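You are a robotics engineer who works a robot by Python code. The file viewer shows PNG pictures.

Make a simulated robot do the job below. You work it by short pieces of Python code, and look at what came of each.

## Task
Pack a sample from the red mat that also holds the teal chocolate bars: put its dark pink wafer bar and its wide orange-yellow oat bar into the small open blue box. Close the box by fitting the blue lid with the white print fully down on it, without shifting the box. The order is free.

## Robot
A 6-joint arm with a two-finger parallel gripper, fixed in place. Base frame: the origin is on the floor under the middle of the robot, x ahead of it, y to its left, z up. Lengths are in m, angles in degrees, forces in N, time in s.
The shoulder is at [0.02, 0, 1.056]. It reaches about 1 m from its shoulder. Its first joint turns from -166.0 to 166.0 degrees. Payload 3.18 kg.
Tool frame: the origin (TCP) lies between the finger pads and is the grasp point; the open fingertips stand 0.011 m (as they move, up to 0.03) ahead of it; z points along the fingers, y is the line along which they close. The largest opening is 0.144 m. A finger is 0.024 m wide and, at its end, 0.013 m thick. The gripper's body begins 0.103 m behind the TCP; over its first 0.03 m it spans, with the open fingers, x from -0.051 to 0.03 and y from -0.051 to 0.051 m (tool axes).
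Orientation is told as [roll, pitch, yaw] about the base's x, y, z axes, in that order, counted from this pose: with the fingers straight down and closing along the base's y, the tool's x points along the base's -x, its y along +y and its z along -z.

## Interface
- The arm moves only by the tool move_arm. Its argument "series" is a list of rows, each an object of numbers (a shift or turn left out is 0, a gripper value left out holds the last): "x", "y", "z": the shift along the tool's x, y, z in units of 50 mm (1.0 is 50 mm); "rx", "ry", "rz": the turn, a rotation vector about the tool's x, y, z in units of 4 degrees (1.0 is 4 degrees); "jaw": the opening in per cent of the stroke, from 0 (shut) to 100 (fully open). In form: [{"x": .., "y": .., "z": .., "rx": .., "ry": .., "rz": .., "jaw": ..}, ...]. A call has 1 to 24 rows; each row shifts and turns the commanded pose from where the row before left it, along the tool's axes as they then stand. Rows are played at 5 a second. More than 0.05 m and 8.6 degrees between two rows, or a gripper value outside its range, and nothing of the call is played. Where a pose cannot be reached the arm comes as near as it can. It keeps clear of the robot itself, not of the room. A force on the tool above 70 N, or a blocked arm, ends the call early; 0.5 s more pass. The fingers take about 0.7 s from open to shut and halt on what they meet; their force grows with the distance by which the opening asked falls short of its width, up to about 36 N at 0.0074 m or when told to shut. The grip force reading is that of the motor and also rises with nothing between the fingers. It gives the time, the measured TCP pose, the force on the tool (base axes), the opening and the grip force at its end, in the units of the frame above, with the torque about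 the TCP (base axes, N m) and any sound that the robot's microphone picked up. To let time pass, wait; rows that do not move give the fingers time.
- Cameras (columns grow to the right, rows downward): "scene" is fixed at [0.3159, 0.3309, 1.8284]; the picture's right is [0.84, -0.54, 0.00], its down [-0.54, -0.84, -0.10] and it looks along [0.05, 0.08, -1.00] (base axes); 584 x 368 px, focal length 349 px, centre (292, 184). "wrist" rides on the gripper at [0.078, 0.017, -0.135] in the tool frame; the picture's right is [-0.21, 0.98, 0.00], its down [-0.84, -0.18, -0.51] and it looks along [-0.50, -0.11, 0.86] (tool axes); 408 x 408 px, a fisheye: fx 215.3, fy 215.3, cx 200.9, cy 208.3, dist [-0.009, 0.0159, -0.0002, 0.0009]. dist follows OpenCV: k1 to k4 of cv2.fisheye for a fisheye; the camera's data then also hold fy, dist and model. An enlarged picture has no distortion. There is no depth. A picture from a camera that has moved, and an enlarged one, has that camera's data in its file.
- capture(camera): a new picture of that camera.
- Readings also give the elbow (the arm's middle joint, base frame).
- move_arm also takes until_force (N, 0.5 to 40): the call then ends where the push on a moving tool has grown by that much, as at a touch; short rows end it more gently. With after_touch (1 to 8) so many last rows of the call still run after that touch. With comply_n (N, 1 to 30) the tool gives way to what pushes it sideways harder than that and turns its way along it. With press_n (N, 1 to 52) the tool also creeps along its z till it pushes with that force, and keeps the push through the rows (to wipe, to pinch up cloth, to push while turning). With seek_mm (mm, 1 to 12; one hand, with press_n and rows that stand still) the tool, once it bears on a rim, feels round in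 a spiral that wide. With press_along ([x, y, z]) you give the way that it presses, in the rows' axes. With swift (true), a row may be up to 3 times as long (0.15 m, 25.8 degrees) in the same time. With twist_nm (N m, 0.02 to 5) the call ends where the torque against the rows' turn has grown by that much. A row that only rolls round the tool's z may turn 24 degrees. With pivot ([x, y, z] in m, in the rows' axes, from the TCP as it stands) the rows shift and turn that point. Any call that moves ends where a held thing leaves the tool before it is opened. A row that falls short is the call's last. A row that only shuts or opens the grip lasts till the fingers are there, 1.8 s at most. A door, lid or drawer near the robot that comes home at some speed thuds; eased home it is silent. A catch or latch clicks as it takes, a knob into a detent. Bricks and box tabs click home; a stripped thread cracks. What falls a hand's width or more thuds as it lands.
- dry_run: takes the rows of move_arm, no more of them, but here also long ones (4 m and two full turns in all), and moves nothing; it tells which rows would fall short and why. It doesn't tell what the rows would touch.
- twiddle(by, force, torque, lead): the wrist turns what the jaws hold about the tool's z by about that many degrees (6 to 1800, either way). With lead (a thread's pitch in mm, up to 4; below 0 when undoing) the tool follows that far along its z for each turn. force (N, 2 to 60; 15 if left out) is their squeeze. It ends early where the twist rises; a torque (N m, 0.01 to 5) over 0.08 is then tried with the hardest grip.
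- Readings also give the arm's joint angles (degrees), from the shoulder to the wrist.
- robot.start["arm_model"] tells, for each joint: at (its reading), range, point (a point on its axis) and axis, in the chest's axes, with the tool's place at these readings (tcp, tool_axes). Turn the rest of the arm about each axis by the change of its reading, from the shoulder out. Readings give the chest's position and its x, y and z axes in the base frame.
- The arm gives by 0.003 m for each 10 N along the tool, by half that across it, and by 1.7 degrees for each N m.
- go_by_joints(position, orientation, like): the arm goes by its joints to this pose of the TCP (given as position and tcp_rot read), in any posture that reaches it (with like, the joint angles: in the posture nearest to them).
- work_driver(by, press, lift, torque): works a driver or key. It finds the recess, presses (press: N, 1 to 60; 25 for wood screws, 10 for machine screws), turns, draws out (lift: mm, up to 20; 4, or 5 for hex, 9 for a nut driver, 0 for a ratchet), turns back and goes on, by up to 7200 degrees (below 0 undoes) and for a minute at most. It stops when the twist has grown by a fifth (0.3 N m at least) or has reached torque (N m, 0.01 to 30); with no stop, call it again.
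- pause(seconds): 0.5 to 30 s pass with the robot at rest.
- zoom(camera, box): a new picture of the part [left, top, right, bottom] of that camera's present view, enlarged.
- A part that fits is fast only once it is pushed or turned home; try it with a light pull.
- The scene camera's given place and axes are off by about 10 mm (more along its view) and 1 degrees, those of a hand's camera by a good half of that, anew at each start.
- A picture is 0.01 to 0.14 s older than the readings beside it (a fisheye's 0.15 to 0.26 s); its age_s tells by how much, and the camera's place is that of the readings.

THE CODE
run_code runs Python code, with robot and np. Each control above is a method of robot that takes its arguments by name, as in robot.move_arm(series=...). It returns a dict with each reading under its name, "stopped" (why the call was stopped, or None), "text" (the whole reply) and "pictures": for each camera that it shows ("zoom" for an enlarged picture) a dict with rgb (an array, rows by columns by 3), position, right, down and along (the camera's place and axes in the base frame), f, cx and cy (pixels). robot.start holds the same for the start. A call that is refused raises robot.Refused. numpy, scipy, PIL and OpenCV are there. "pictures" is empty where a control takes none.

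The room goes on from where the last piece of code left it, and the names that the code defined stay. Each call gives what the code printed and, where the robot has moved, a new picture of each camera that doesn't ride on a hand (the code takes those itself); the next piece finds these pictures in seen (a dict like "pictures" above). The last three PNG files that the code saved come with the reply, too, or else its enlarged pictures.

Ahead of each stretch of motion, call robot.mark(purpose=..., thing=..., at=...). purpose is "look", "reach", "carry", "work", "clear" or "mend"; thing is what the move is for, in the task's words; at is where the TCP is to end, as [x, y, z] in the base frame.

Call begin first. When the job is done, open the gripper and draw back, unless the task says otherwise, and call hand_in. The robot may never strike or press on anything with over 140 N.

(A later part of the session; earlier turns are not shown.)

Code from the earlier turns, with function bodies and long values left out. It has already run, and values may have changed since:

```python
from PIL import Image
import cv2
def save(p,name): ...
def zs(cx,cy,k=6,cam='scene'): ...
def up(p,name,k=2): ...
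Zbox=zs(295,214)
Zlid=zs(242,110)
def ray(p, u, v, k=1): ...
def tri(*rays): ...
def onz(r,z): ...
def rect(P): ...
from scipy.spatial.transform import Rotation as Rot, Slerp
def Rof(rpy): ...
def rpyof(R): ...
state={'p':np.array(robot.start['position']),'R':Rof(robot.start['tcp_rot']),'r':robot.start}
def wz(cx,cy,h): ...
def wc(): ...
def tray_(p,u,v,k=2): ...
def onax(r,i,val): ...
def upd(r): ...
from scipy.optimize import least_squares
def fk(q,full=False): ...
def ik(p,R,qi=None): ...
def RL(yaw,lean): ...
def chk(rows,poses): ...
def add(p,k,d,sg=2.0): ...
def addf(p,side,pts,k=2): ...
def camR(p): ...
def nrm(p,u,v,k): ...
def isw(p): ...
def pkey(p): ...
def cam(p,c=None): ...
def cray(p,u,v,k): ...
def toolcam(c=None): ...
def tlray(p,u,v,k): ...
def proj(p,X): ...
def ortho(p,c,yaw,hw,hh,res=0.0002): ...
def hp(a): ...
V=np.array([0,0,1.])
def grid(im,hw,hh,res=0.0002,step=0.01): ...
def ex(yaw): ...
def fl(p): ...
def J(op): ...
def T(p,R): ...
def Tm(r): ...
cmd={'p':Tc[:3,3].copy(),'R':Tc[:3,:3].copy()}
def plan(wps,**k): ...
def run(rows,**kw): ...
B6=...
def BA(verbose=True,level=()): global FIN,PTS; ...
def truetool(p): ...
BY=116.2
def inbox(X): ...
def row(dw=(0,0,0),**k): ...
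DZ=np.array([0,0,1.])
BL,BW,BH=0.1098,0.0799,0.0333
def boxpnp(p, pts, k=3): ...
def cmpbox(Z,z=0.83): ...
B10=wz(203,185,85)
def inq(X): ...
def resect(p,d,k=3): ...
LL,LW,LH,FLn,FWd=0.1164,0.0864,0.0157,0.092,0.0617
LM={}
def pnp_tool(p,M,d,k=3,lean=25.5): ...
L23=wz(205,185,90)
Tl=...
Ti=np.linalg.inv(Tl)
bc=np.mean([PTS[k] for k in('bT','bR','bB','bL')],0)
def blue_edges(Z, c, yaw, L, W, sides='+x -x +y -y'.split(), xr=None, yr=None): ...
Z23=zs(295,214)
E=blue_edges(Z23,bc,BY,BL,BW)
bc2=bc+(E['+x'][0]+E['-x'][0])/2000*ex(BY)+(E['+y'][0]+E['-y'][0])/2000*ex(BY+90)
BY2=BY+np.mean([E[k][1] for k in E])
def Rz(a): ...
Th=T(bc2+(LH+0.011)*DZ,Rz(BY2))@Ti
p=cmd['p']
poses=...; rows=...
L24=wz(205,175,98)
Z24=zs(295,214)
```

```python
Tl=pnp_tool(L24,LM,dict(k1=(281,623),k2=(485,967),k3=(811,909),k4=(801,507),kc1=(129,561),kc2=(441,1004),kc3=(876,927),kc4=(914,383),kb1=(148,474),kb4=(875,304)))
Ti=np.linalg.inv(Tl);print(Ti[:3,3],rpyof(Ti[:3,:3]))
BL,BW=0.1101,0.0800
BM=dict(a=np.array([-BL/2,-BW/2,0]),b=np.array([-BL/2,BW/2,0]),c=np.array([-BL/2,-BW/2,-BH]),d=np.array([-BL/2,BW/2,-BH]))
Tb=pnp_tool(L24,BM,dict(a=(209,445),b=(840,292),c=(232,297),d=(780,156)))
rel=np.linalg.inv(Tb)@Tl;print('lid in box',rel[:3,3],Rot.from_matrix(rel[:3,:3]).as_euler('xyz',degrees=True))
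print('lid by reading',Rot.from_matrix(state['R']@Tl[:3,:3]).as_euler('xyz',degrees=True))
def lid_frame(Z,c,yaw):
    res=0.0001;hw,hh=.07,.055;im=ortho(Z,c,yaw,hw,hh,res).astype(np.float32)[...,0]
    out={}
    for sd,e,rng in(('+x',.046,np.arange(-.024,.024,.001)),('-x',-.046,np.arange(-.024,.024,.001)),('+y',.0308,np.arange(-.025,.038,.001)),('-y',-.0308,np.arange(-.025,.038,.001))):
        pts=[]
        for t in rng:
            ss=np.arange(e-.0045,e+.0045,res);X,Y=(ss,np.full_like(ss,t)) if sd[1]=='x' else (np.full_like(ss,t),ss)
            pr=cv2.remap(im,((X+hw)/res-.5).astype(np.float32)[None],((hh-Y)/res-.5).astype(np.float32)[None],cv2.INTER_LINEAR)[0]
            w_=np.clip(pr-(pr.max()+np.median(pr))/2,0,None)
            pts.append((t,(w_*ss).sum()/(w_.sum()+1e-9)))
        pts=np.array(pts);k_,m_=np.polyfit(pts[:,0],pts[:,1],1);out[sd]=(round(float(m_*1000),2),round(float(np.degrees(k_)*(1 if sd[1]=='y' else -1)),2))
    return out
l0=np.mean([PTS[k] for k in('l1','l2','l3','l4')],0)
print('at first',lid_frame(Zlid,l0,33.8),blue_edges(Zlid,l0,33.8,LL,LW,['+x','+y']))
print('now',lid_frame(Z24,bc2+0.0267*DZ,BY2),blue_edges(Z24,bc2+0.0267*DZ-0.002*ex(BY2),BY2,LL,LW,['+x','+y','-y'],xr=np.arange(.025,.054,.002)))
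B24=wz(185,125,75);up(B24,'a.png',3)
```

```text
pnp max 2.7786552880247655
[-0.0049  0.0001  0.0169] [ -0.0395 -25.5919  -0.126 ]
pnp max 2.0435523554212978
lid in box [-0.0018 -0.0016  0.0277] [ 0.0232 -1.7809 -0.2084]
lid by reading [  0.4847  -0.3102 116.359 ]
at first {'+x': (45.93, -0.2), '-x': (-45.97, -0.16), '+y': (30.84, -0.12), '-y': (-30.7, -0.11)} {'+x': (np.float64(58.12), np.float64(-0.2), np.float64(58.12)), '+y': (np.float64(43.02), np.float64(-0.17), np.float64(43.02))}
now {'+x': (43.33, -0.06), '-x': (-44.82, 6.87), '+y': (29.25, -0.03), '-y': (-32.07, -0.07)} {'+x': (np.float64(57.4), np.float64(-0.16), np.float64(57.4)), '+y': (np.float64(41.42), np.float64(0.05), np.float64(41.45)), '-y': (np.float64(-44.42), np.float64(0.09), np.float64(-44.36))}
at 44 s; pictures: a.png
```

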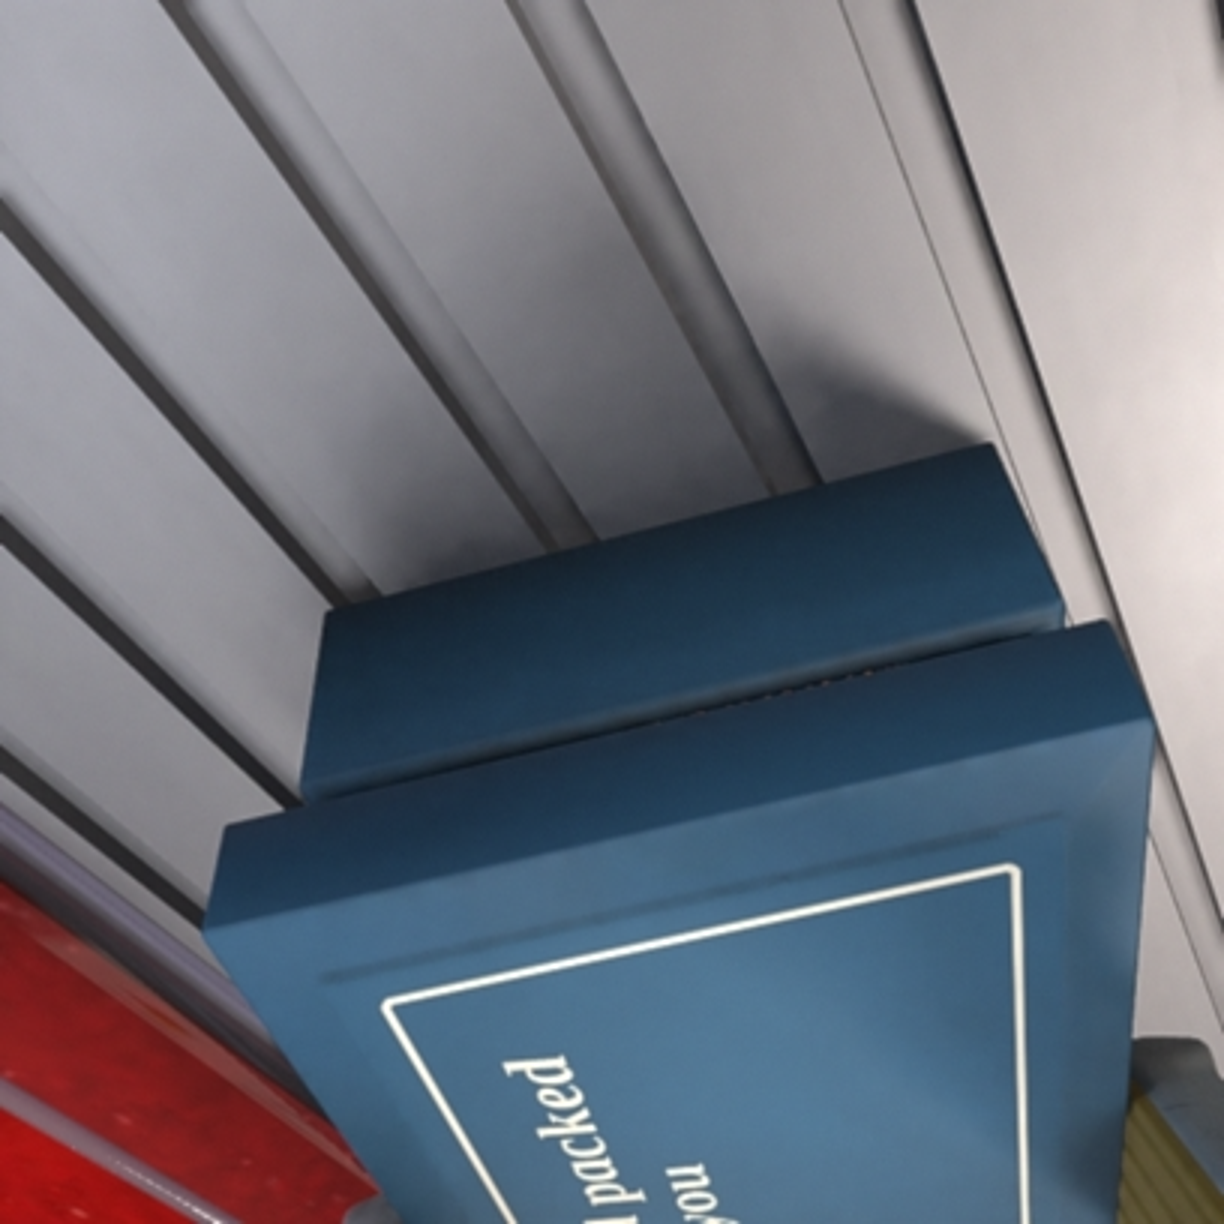

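```python
def lidoff(zt,save=True):
    Z=zs(295,214);E=lid_frame(Z,bc2+zt*DZ,BY2)
    sc=(E['+y'][0]-E['-y'][0])/61.54
    o=(E['+x'][0]-45.95*sc,(E['+y'][0]+E['-y'][0])/2-0.05,np.mean([E[k][1] for k in('+x','+y','-y')]),sc);print('lid offset mm, mm, deg, scale',np.round(o,3))
    if save: Image.fromarray(grid(ortho(Z,bc2+zt*DZ,BY2,.07,.055,.00012),.07,.055,.00012)).save('a.png')
    return o
d=0.0025*ex(BY2)+0.0012*ex(BY2+90)-0.0075*DZ
rows,poses=plan([(cmd['p']+d,Rot.from_rotvec(np.radians(-0.25*ex(BY2)+0.3*ex(BY2+90))).as_matrix()@cmd['R'])],n=4)
r=run(rows);o=lidoff(0.0192)
B25=wz(185,125,75);up(B25,'b.png',3)
```

```text
clock: 45.4
position: [0.3282, 0.3439, 0.866]
tcp_rot: [0.2, -25.6, 116.1]
force: [-1.4, -0.1, -0.3]
moment: [0.03, 0.0, 0.02]
opening: 0.0856
finger_force: 28.5
joint angles: [-33.9, 30.1, 0.0, 119.6, 46.4, 36.2, -121.7]
elbow: [0.2095, 0.1314, 1.3782]
joints allow a turn about the tool's z of: [290.0, -50.0]
chest position: [-0.0008, -0.0003, 1.0564]
chest axes: [[1.0, 0.0, 0.0], [0.0, 1.0, 0.0], [0.0, 0.0, 1.0]]
stopped None meas-cmd [-0.0004 -0.0009  0.0004] [ 0.2802 -0.2461 -0.2514]
lid offset mm, mm, deg, scale [-0.511  0.23  -0.073  0.996]
at 45 s; pictures: scene, a.png, b.png
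```

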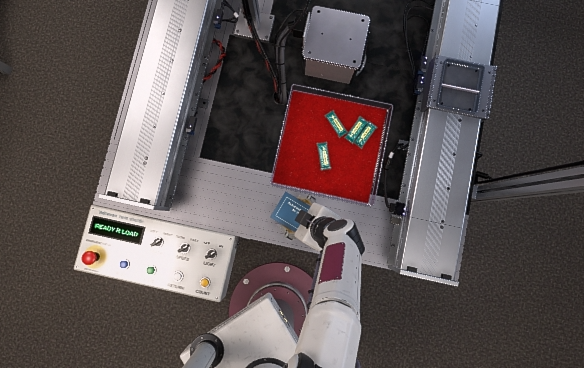

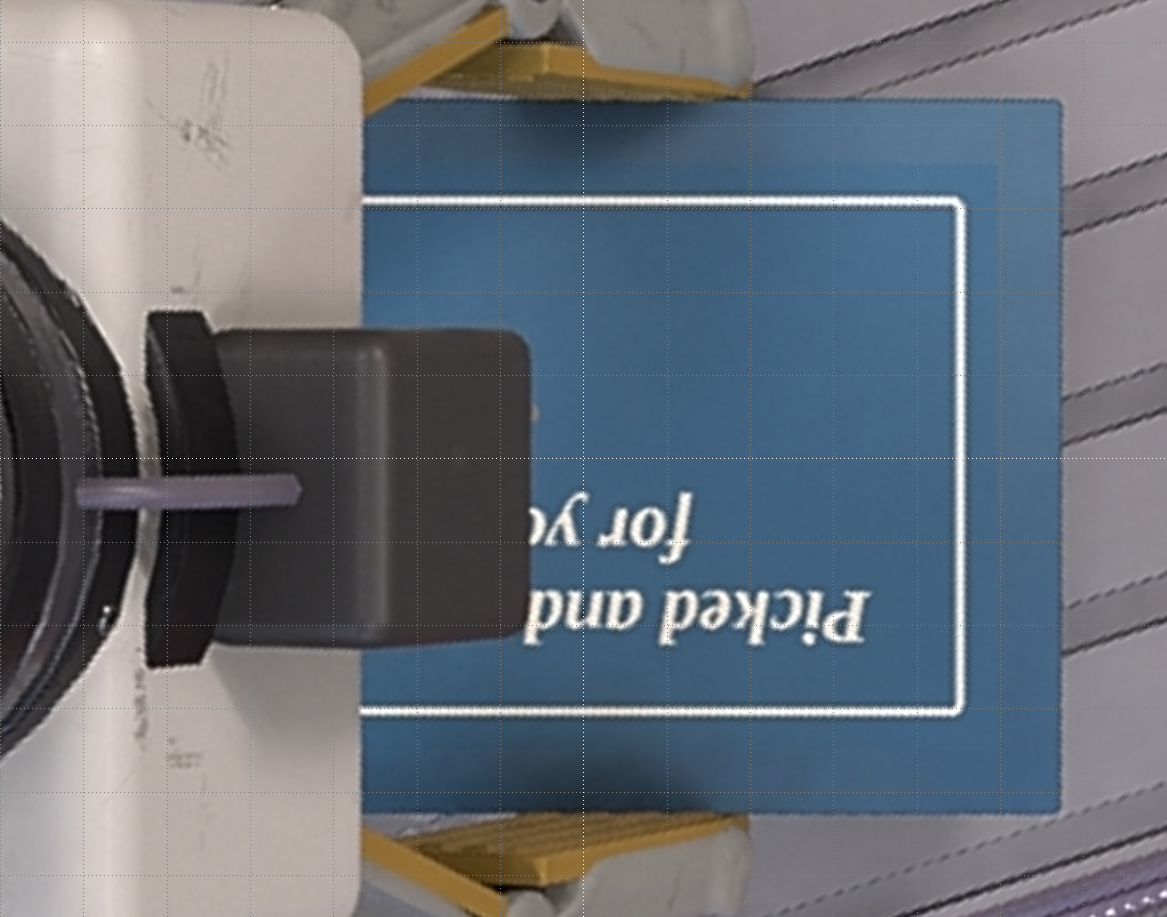

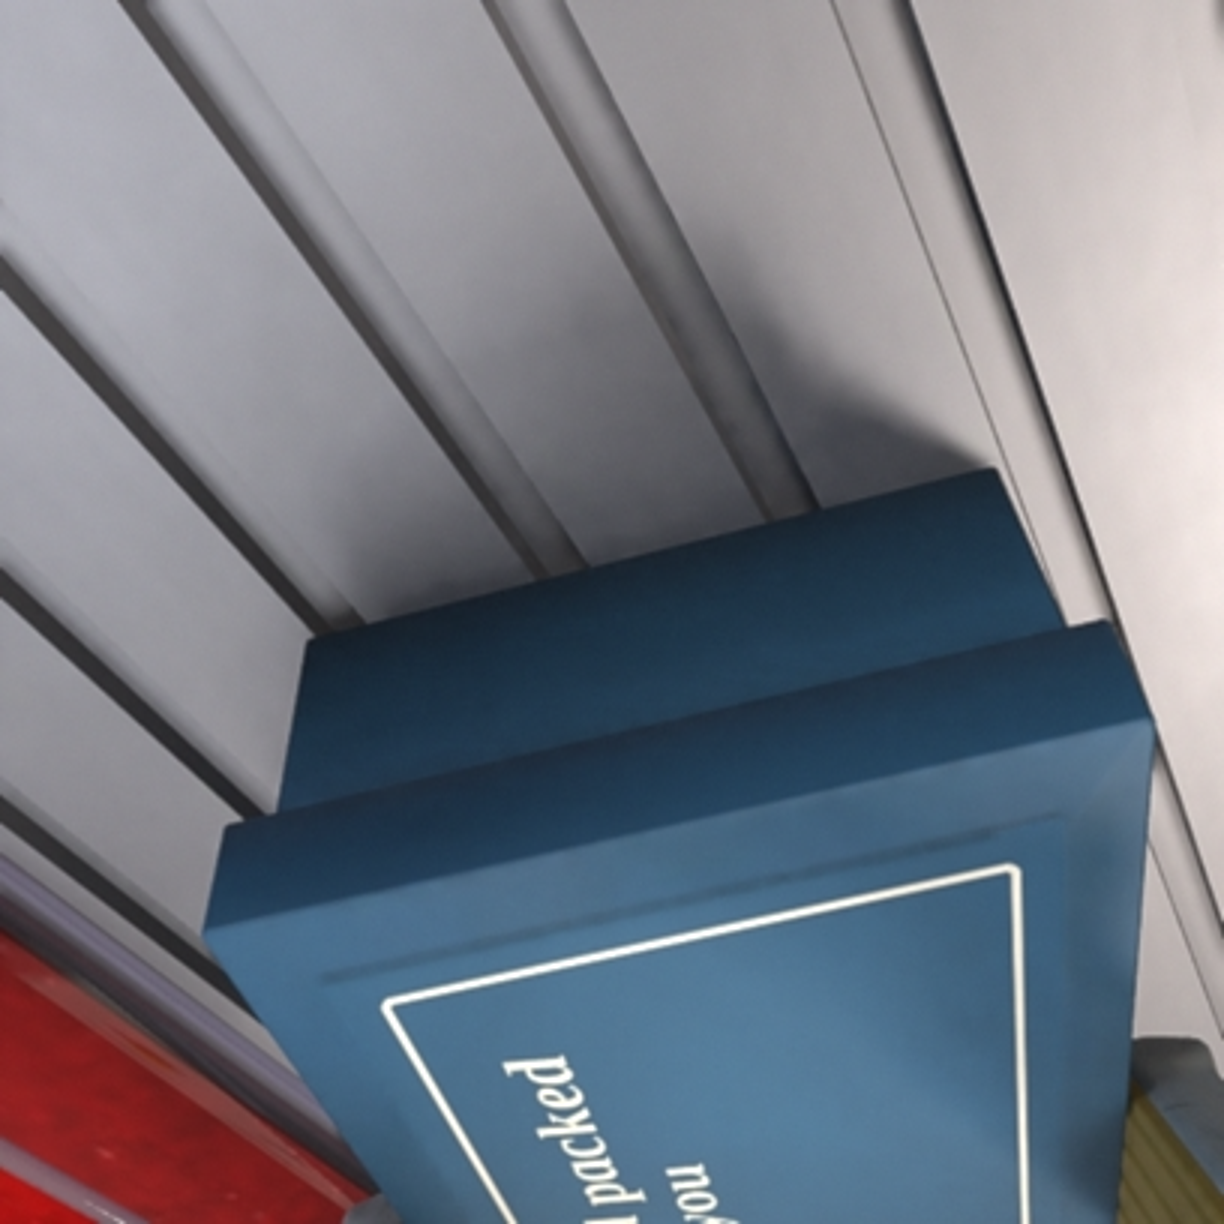

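```python
robot.mark(purpose='work',thing='blue lid with the white print',at=fl([state['p'][0],state['p'][1],0.849]))
d=0.00045*ex(BY2)-0.00015*ex(BY2+90)
c_before=dict(p=cmd['p'].copy(),R=cmd['R'].copy())
rows=[row(d-0.0015*DZ)]+[row(-0.0015*DZ)]*13
r=run(rows,until_force=5)
if r['stopped']:
    cmd['R']=c_before['R'];cmd['p']=c_before['p']+d;cmd['p'][2]=state['p'][2]
o=lidoff(state['p'][2]-0.0167-bc2[2])
B26=wz(185,125,75);up(B26,'b.png',3)
```

```text
clock: 48.8
position: [0.328, 0.3449, 0.8484]
tcp_rot: [0.1, -25.5, 116.1]
force: [0.2, 1.0, 2.5]
moment: [0.09, -0.05, -0.02]
opening: 0.0856
finger_force: 28.0
joint angles: [-34.0, 32.2, 0.0, 119.9, 49.2, 34.5, -125.0]
elbow: [0.2209, 0.1348, 1.3677]
joints allow a turn about the tool's z of: [290.0, -40.0]
chest position: [-0.0008, -0.0003, 1.0564]
chest axes: [[1.0, 0.0, 0.0], [0.0, 1.0, 0.0], [0.0, 0.0, 1.0]]
stopped in row 14: the force on the tool changed by as much as was asked; the commanded pose now lies on the row's line, as far along as the tool got
stopped stopped in row 14: the force on the tool changed by as much as was asked; the commanded pose now lies on the row's line, as far along as the tool got meas-cmd [-0.0006 -0.0003  0.0038] [ 0.1802 -0.1461 -0.2514]
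lid offset mm, mm, deg, scale [ 0.867 -0.035 -0.09   0.997]
at 49 s; pictures: scene, a.png, b.png
```

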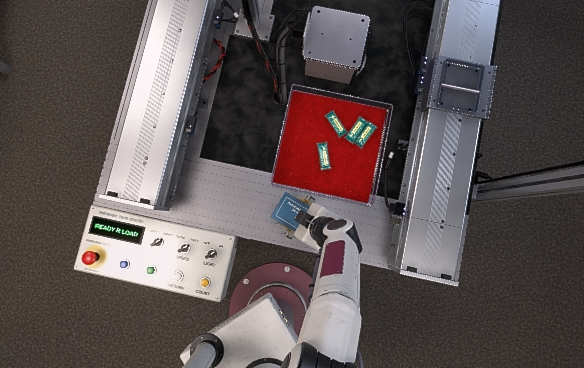

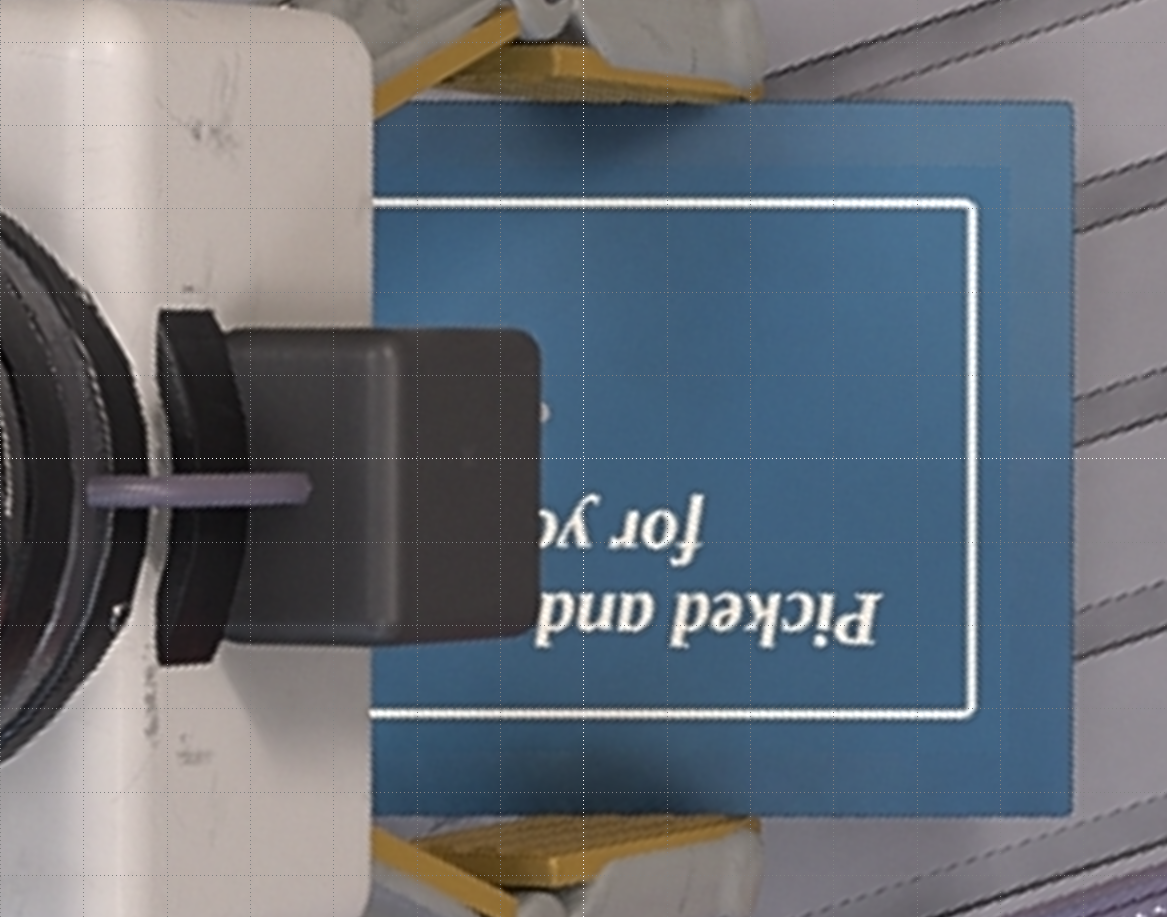

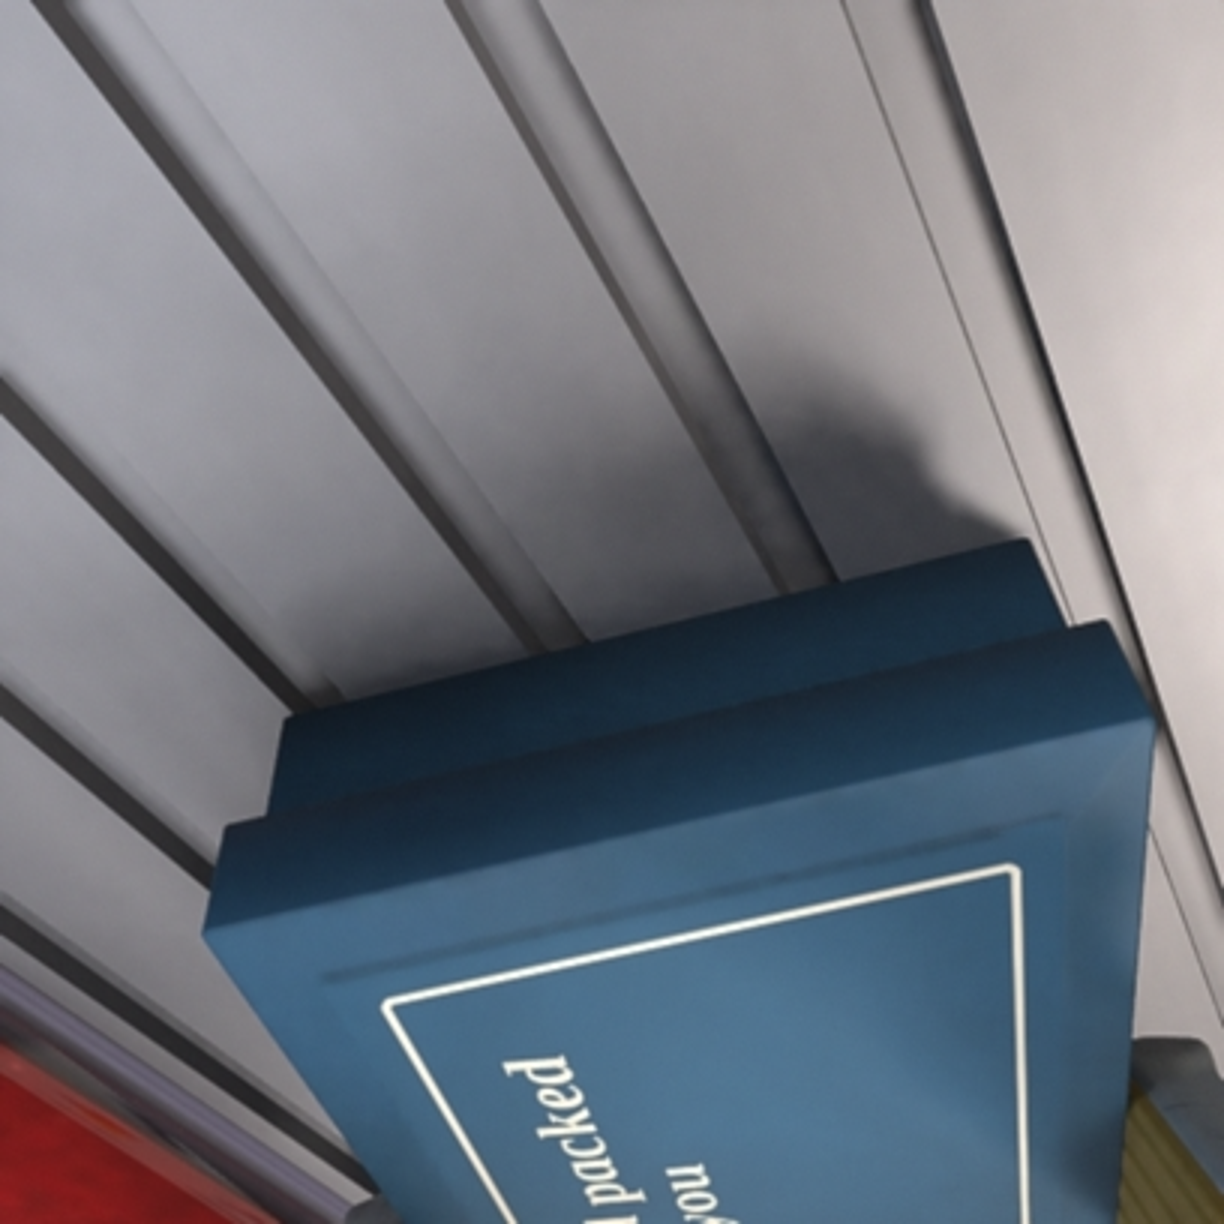

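```python
def boxbase(p,uvs):
    out=[]
    for uv,sy in zip(uvs,(-1,1)):
        o_,d_=tlray(p,*uv,3);o_=(Ti@np.r_[o_,1])[:3];d_=Ti[:3,:3]@d_
        out.append(tri((o_,d_),(np.array([-BL/2,sy*BW/2,0]),V)))
    return out
print(boxbase(B26,[(286,718),(1029,537)]))
c_before=dict(p=cmd['p'].copy(),R=cmd['R'].copy())
r=run([row(-0.001*DZ)]*7,until_force=13)
if r['stopped']:
    cmd['R']=c_before['R'];cmd['p']=c_before['p'].copy();cmd['p'][2]=state['p'][2]
o=lidoff(0.002)
B27=wz(185,125,75);up(B27,'b.png',3)
```

```text
[(array([-0.0553, -0.0404, -0.0375]), [0.0005, 0.0005]), (array([-0.0552,  0.0404, -0.0378]), [0.0004, 0.0004])]
clock: 50.9
position: [0.3281, 0.3452, 0.8495]
tcp_rot: [0.1, -25.6, 116.1]
force: [-0.5, -0.9, 2.8]
moment: [0.1, -0.05, 0.02]
opening: 0.0856
finger_force: 28.1
joint angles: [-34.0, 32.3, 0.0, 119.8, 49.2, 34.6, -125.1]
elbow: [0.2223, 0.132, 1.3688]
joints allow a turn about the tool's z of: [290.0, -40.0]
chest position: [-0.0008, -0.0003, 1.0564]
chest axes: [[1.0, 0.0, 0.0], [0.0, 1.0, 0.0], [0.0, 0.0, 1.0]]
stopped in row 7: the force on the tool changed by as much as was asked; the commanded pose now lies on the row's line, as far along as the tool got
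stopped stopped in row 7: the force on the tool changed by as much as was asked; the commanded pose now lies on the row's line, as far along as the tool got meas-cmd [-0.0005 -0.      0.0081] [ 0.1802 -0.2461 -0.2514]
lid offset mm, mm, deg, scale [ 0.594 -0.48  -0.087  0.996]
at 51 s; pictures: scene, a.png, b.png
```

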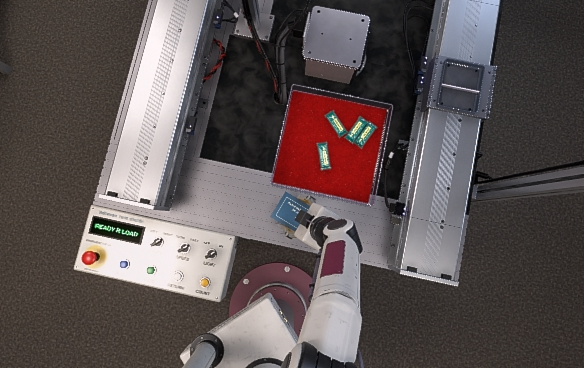

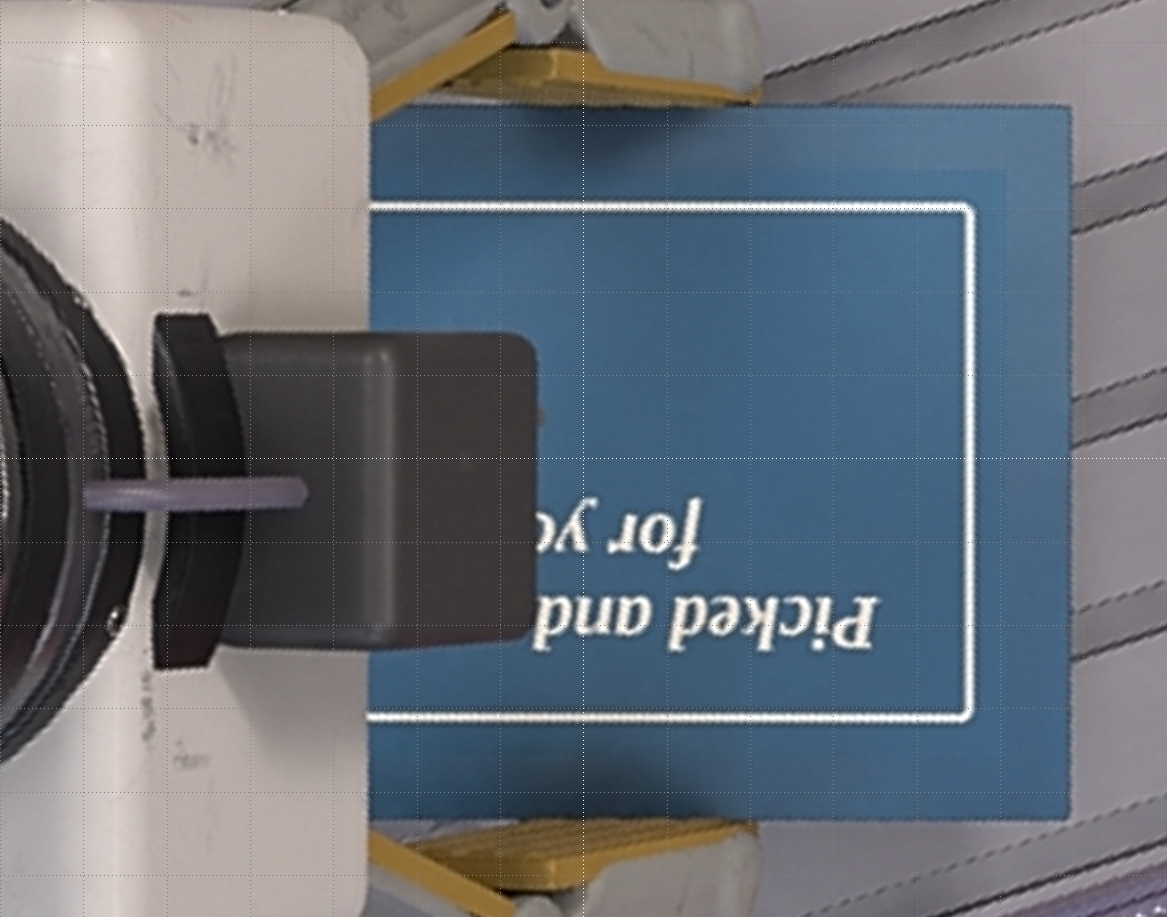

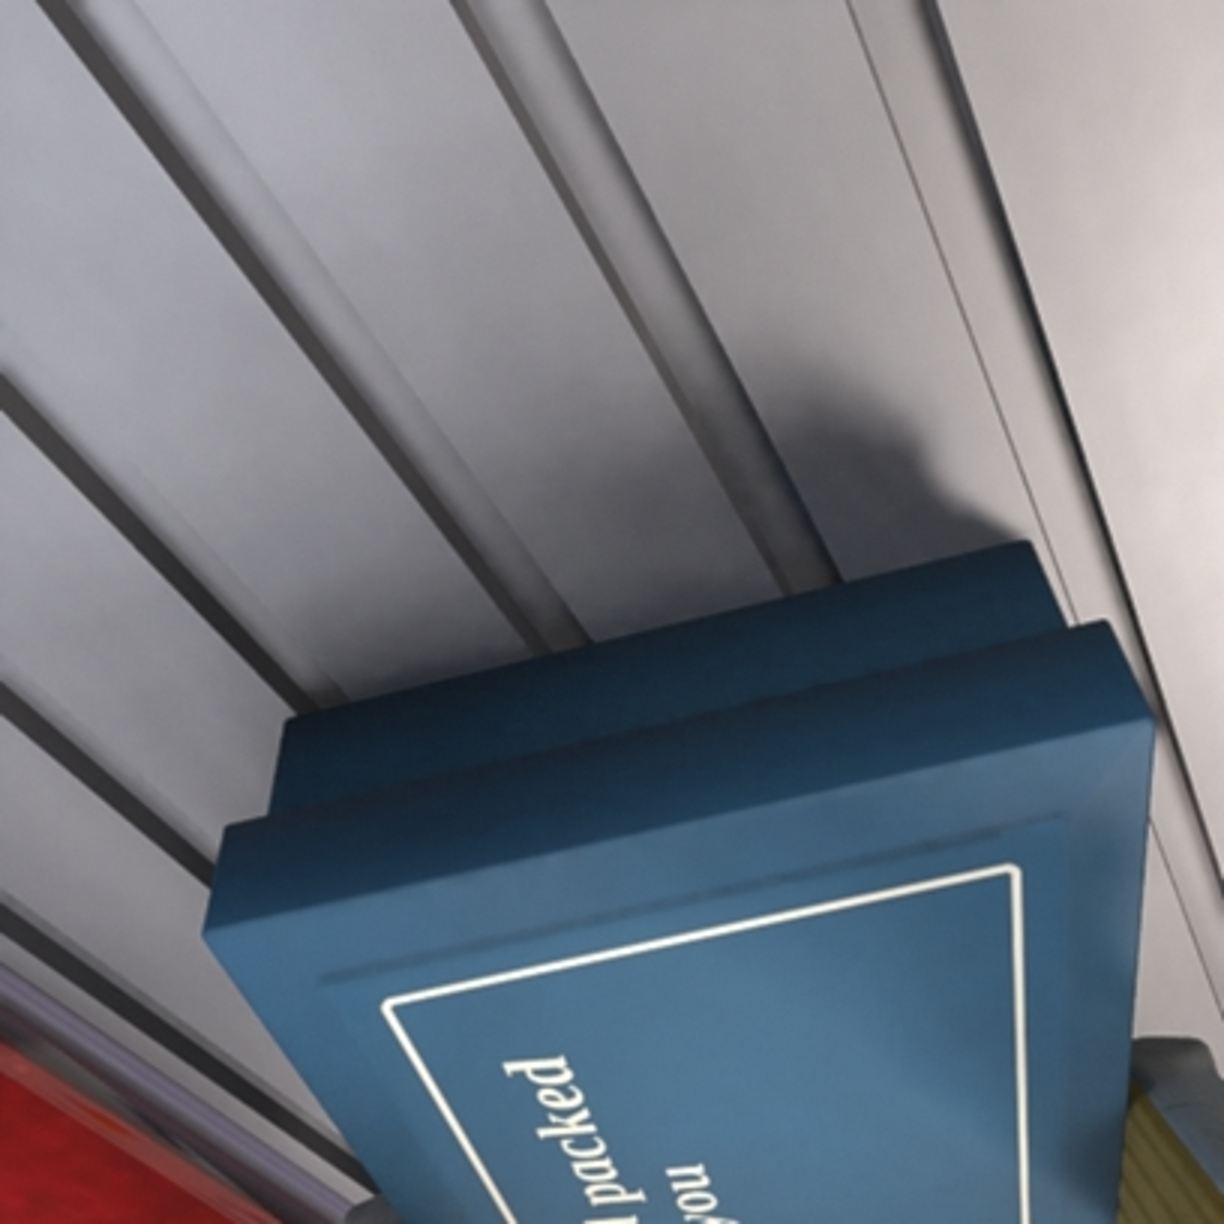

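```python
def edge_pts(p,a,b,k=3,n=25,wd=7,ch=None):
    im=cv2.GaussianBlur(p['rgb'].astype(np.float32),(0,0),0.6);g=im[...,0] if ch is None else ch(im)
    a=np.array(a,float)/k;b=np.array(b,float)/k;t=(b-a)/np.linalg.norm(b-a);nn=np.array([-t[1],t[0]]);ss=np.arange(-wd/k*1.5,wd/k*1.5,0.1);P=[]
    for u in np.linspace(.12,.88,n):
        c=a+(b-a)*u;Q=c+ss[:,None]*nn-0.5
        pr=cv2.remap(np.ascontiguousarray(g),Q[None,:,0].astype(np.float32),Q[None,:,1].astype(np.float32),cv2.INTER_CUBIC)[0]
        gr=np.abs(np.gradient(pr));w_=np.clip(gr-gr.max()*.5,0,None);P.append(c+nn*(w_@ss)/w_.sum())
    return np.array(P)
def fit_edges(p,edges,model,x0,prior):
    o,Rc=toolcam();E=[(n1,n2,edge_pts(p,a,b)) for n1,n2,a,b in edges]
    def f(x):
        M=model(x);r=[]
        for n1,n2,P in E:
            u=[]
            for n in(n1,n2):
                q=Rc.T@(M[n]-o);u.append(q[:2]/q[2]*p['f']+[p['cx'],p['cy']])
            t=(u[1]-u[0])/np.linalg.norm(u[1]-u[0]);r+=list(((P-u[0])@[-t[1],t[0]])/0.3)
        return np.r_[r,prior(x)]
    s_=least_squares(f,x0,x_scale=0.001,loss='soft_l1');return s_.x,np.sqrt(np.mean(s_.fun**2))
def boxmodel(p):
    Rb=p['tR'].T@Rz(BY2)
    def m(x):
        R=Rb@Rot.from_rotvec(x[3:6]).as_matrix()
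        return {(sx,sy,t):x[:3]+R@[sx*BL/2,sy*BW/2,t*x[6]] for sx in(-1,1) for sy in(-1,1) for t in(0,1)}
    return m
A0,B0,A1,B1_,C1,D1=(-1,-1,0),(-1,1,0),(-1,-1,1),(-1,1,1),(1,-1,1),(1,1,1)
ed=[(A0,B0,(177,309),(875,148)),(A0,A1,(177,309),(120,467)),(B0,B1_,(875,148),(955,284)),(A1,C1,(120,467),(290,790)),(B1_,D1,(955,284),(958,680)),(C1,D1,(520,1066),(900,1000))]
x,e=fit_edges(B10,ed,boxmodel(B10),np.r_[0,0,.047,0,0,0,.034],lambda x:x[3:6]/0.005);print('open box height',x[6],np.degrees(x[3:6]),e)
ed=[(A0,B0,(203,228),(863,57)),(A0,A1,(203,228),(162,355)),(B0,B1_,(863,57),(930,162)),(A1,C1,(162,355),(352,790)),(B1_,D1,(930,162),(966,820))]
x,e=fit_edges(B6,ed,boxmodel(B6),np.r_[0,0,.09,0,0,0,.034],lambda x:x[3:6]/0.005);print('open box height',x[6],np.degrees(x[3:6]),e)
L27=wz(203,165,85);up(L27,'a.png',3)
Z27=zs(295,214);print(blue_edges(Z27,bc2+0.0025*DZ,BY2,LL,LW,['+x','+y','-y'],xr=np.arange(.025,.054,.002)),lid_frame(Z27,bc2+0.0025*DZ,BY2))
```

```text
open box height 0.03437243894940747 [-0.038   0.3311  0.0482] 1.466957507470294
open box height 0.03516868802379264 [0.1823 0.1122 0.5881] 1.5420084191340167
{'+x': (np.float64(58.4), np.float64(-0.19), np.float64(58.4)), '+y': (np.float64(42.4), np.float64(-0.11), np.float64(42.33)), '-y': (np.float64(-43.43), np.float64(0.08), np.float64(-43.38))} {'+x': (46.35, -0.09), '-x': (-47.58, 4.82), '+y': (30.22, -0.07), '-y': (-31.07, -0.1)}
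at 51 s; pictures: a.png
```

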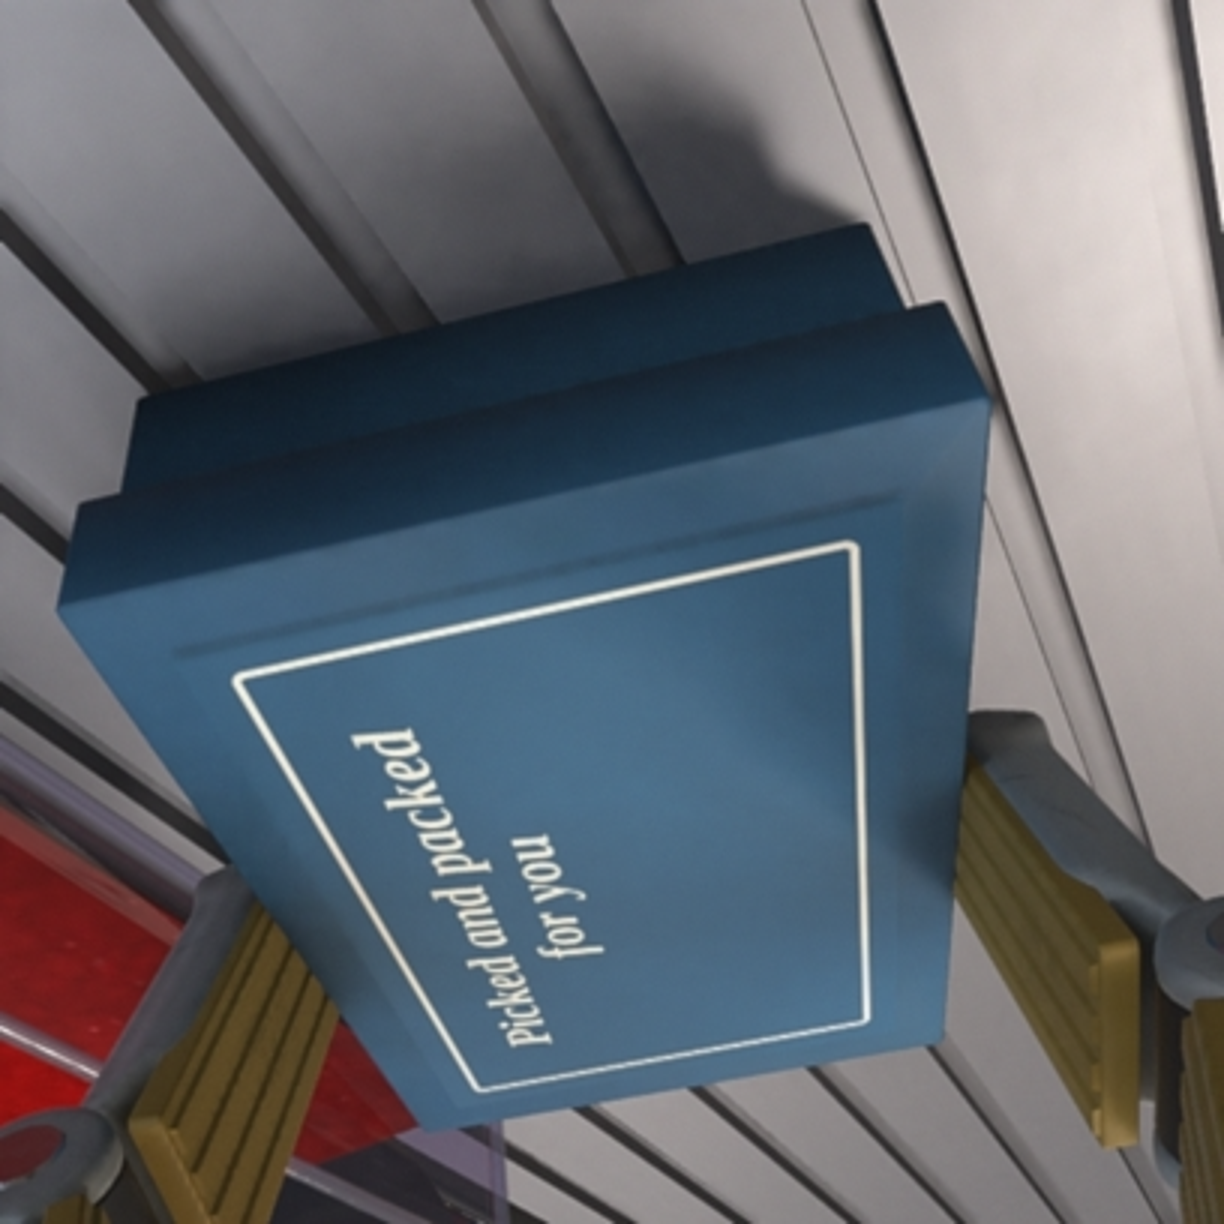

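```python
end=cmd['p']+0.10*DZ-0.04*ex(BY2)
robot.mark(purpose='clear',thing='blue lid with the white print',at=fl(end))
r=run([dict(jaw=J(0.096))])
rows,poses=plan([(cmd['p']+0.03*DZ-0.006*ex(BY2),cmd['R']),(end,cmd['R'])],speed=0.026,jaw=100,jw=(0.55,1))
if chk(rows,poses): r=run(rows)
Z28=zs(295,214);print(lid_frame(Z28,bc2+0.0025*DZ,BY2))
up(Z28,'a.png');L28=wz(200,135,60);up(L28,'b.png',3);Z29=zs(315,160,2.2);up(Z29,'c.png')
```

```text
clock: 51.6
position: [0.3279, 0.3448, 0.8487]
tcp_rot: [0.1, -25.6, 116.1]
force: [0.3, 0.6, 0.2]
mean force: [-0.07, 0.0, 1.72]
moment: [0.02, -0.03, 0.0]
opening: 0.0964
finger_force: 0.1
joint angles: [-34.0, 32.4, 0.0, 119.9, 49.4, 34.4, -125.3]
elbow: [0.2242, 0.1337, 1.3686]
joints allow a turn about the tool's z of: [290.0, -40.0]
chest position: [-0.0008, -0.0003, 1.0564]
chest axes: [[1.0, 0.0, 0.0], [0.0, 1.0, 0.0], [0.0, 0.0, 1.0]]
stopped None meas-cmd [-0.0007 -0.0004 -0.0008] [ 0.1802 -0.2461 -0.2514]
n 6 qmin [ -33.9   20.5    0.   116.9   35.6   35.3 -123.1] qmax [ -28.8   30.9    0.   119.8   47.3   47.3 -113.1]
max step 0.02520086832770347 2.8482355036486894e-14
every row is in reach
clock: 53.3
position: [0.3468, 0.3101, 0.9471]
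tcp_rot: [0.1, -25.5, 116.1]
force: [0.4, -0.5, 0.1]
moment: [0.02, -0.03, -0.01]
opening: 0.1436
finger_force: 0.1
joint angles: [-28.7, 20.8, 0.0, 116.8, 35.8, 47.2, -113.3]
elbow: [0.1745, 0.0854, 1.4101]
joints allow a turn about the tool's z of: [280.0, -60.0]
chest position: [-0.0008, -0.0003, 1.0564]
chest axes: [[1.0, 0.0, 0.0], [0.0, 1.0, 0.0], [0.0, 0.0, 1.0]]
stopped None meas-cmd [ 0.0005  0.0007 -0.0024] [ 0.1802 -0.1461 -0.2514]
{'+x': (46.34, -0.11), '-x': (-45.47, -0.08), '+y': (30.23, -0.08), '-y': (-31.08, -0.11)}
at 53 s; pictures: scene, a.png, b.png, c.png
```

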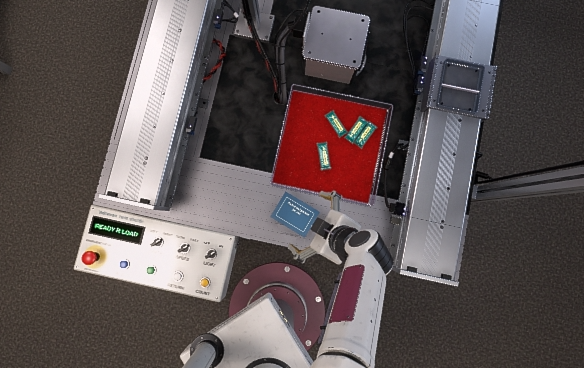

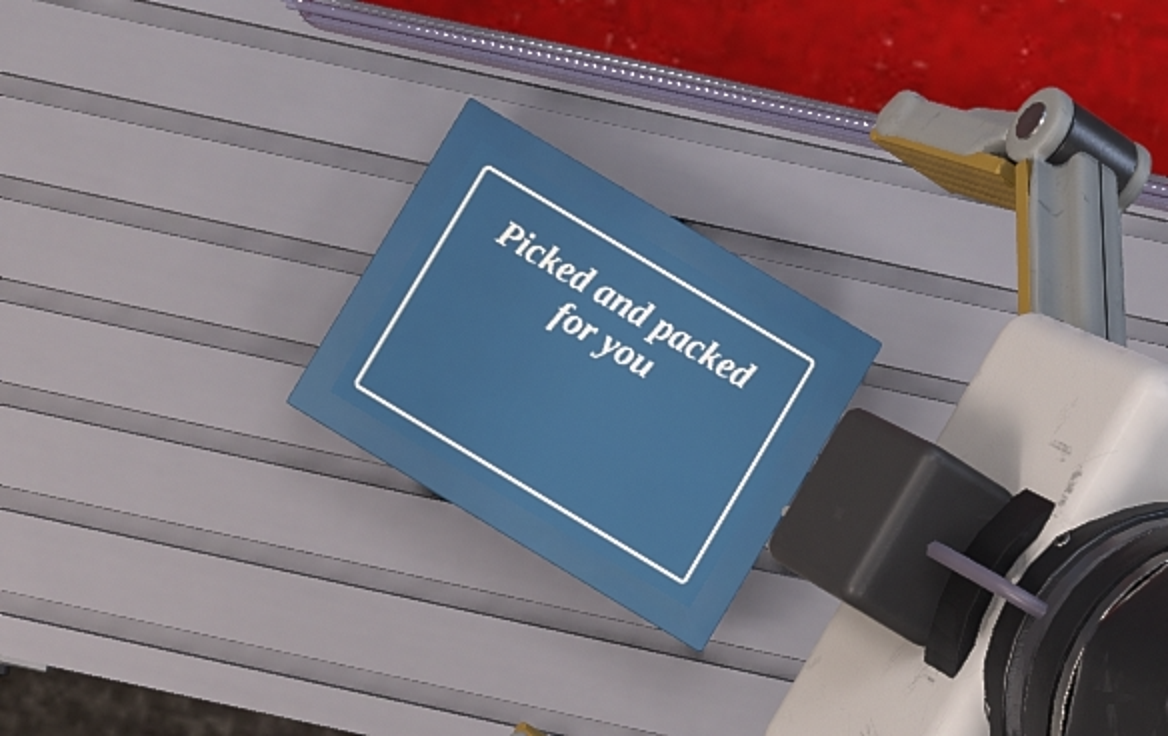

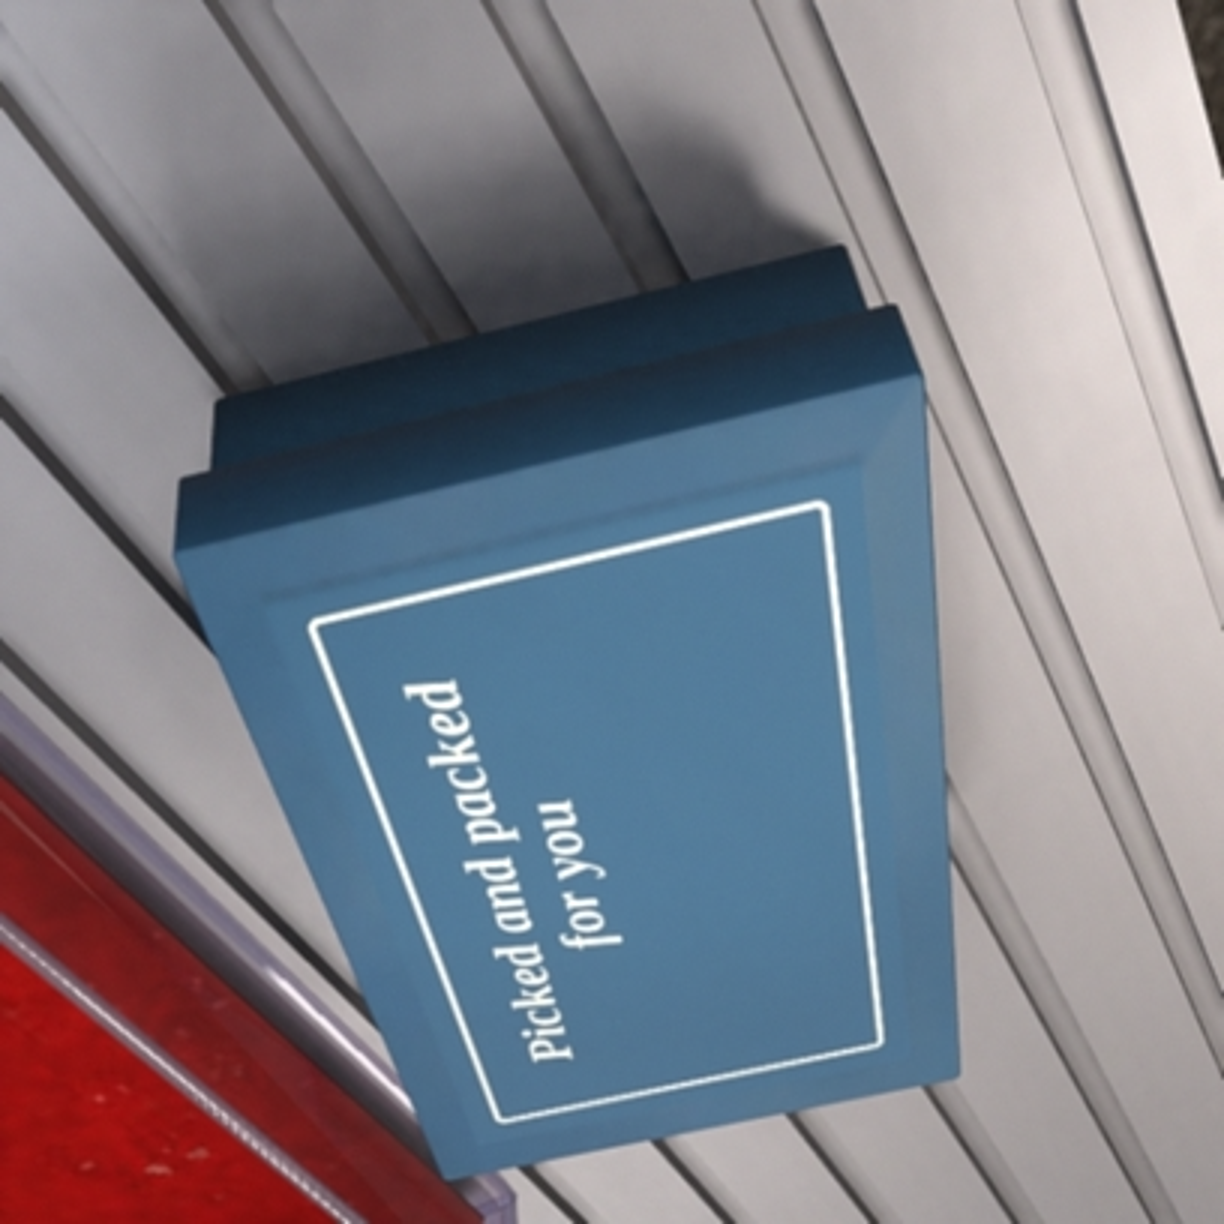

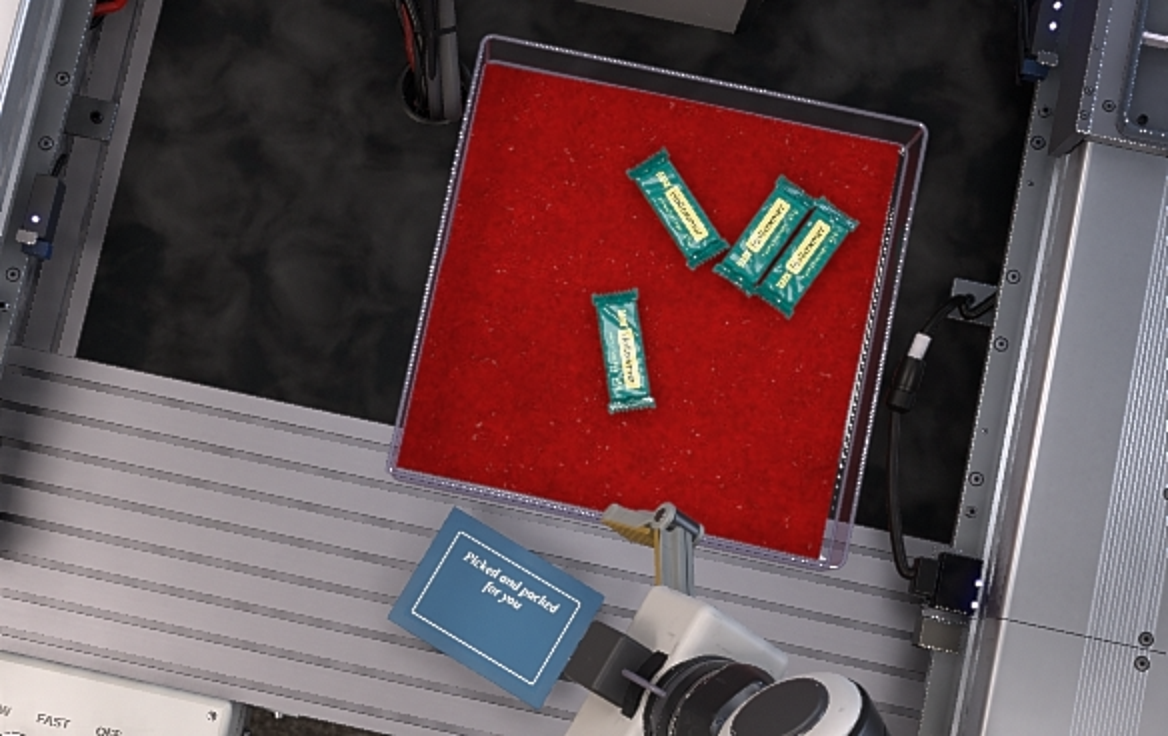

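Request:
hand_in()

```text
Handed in.
```

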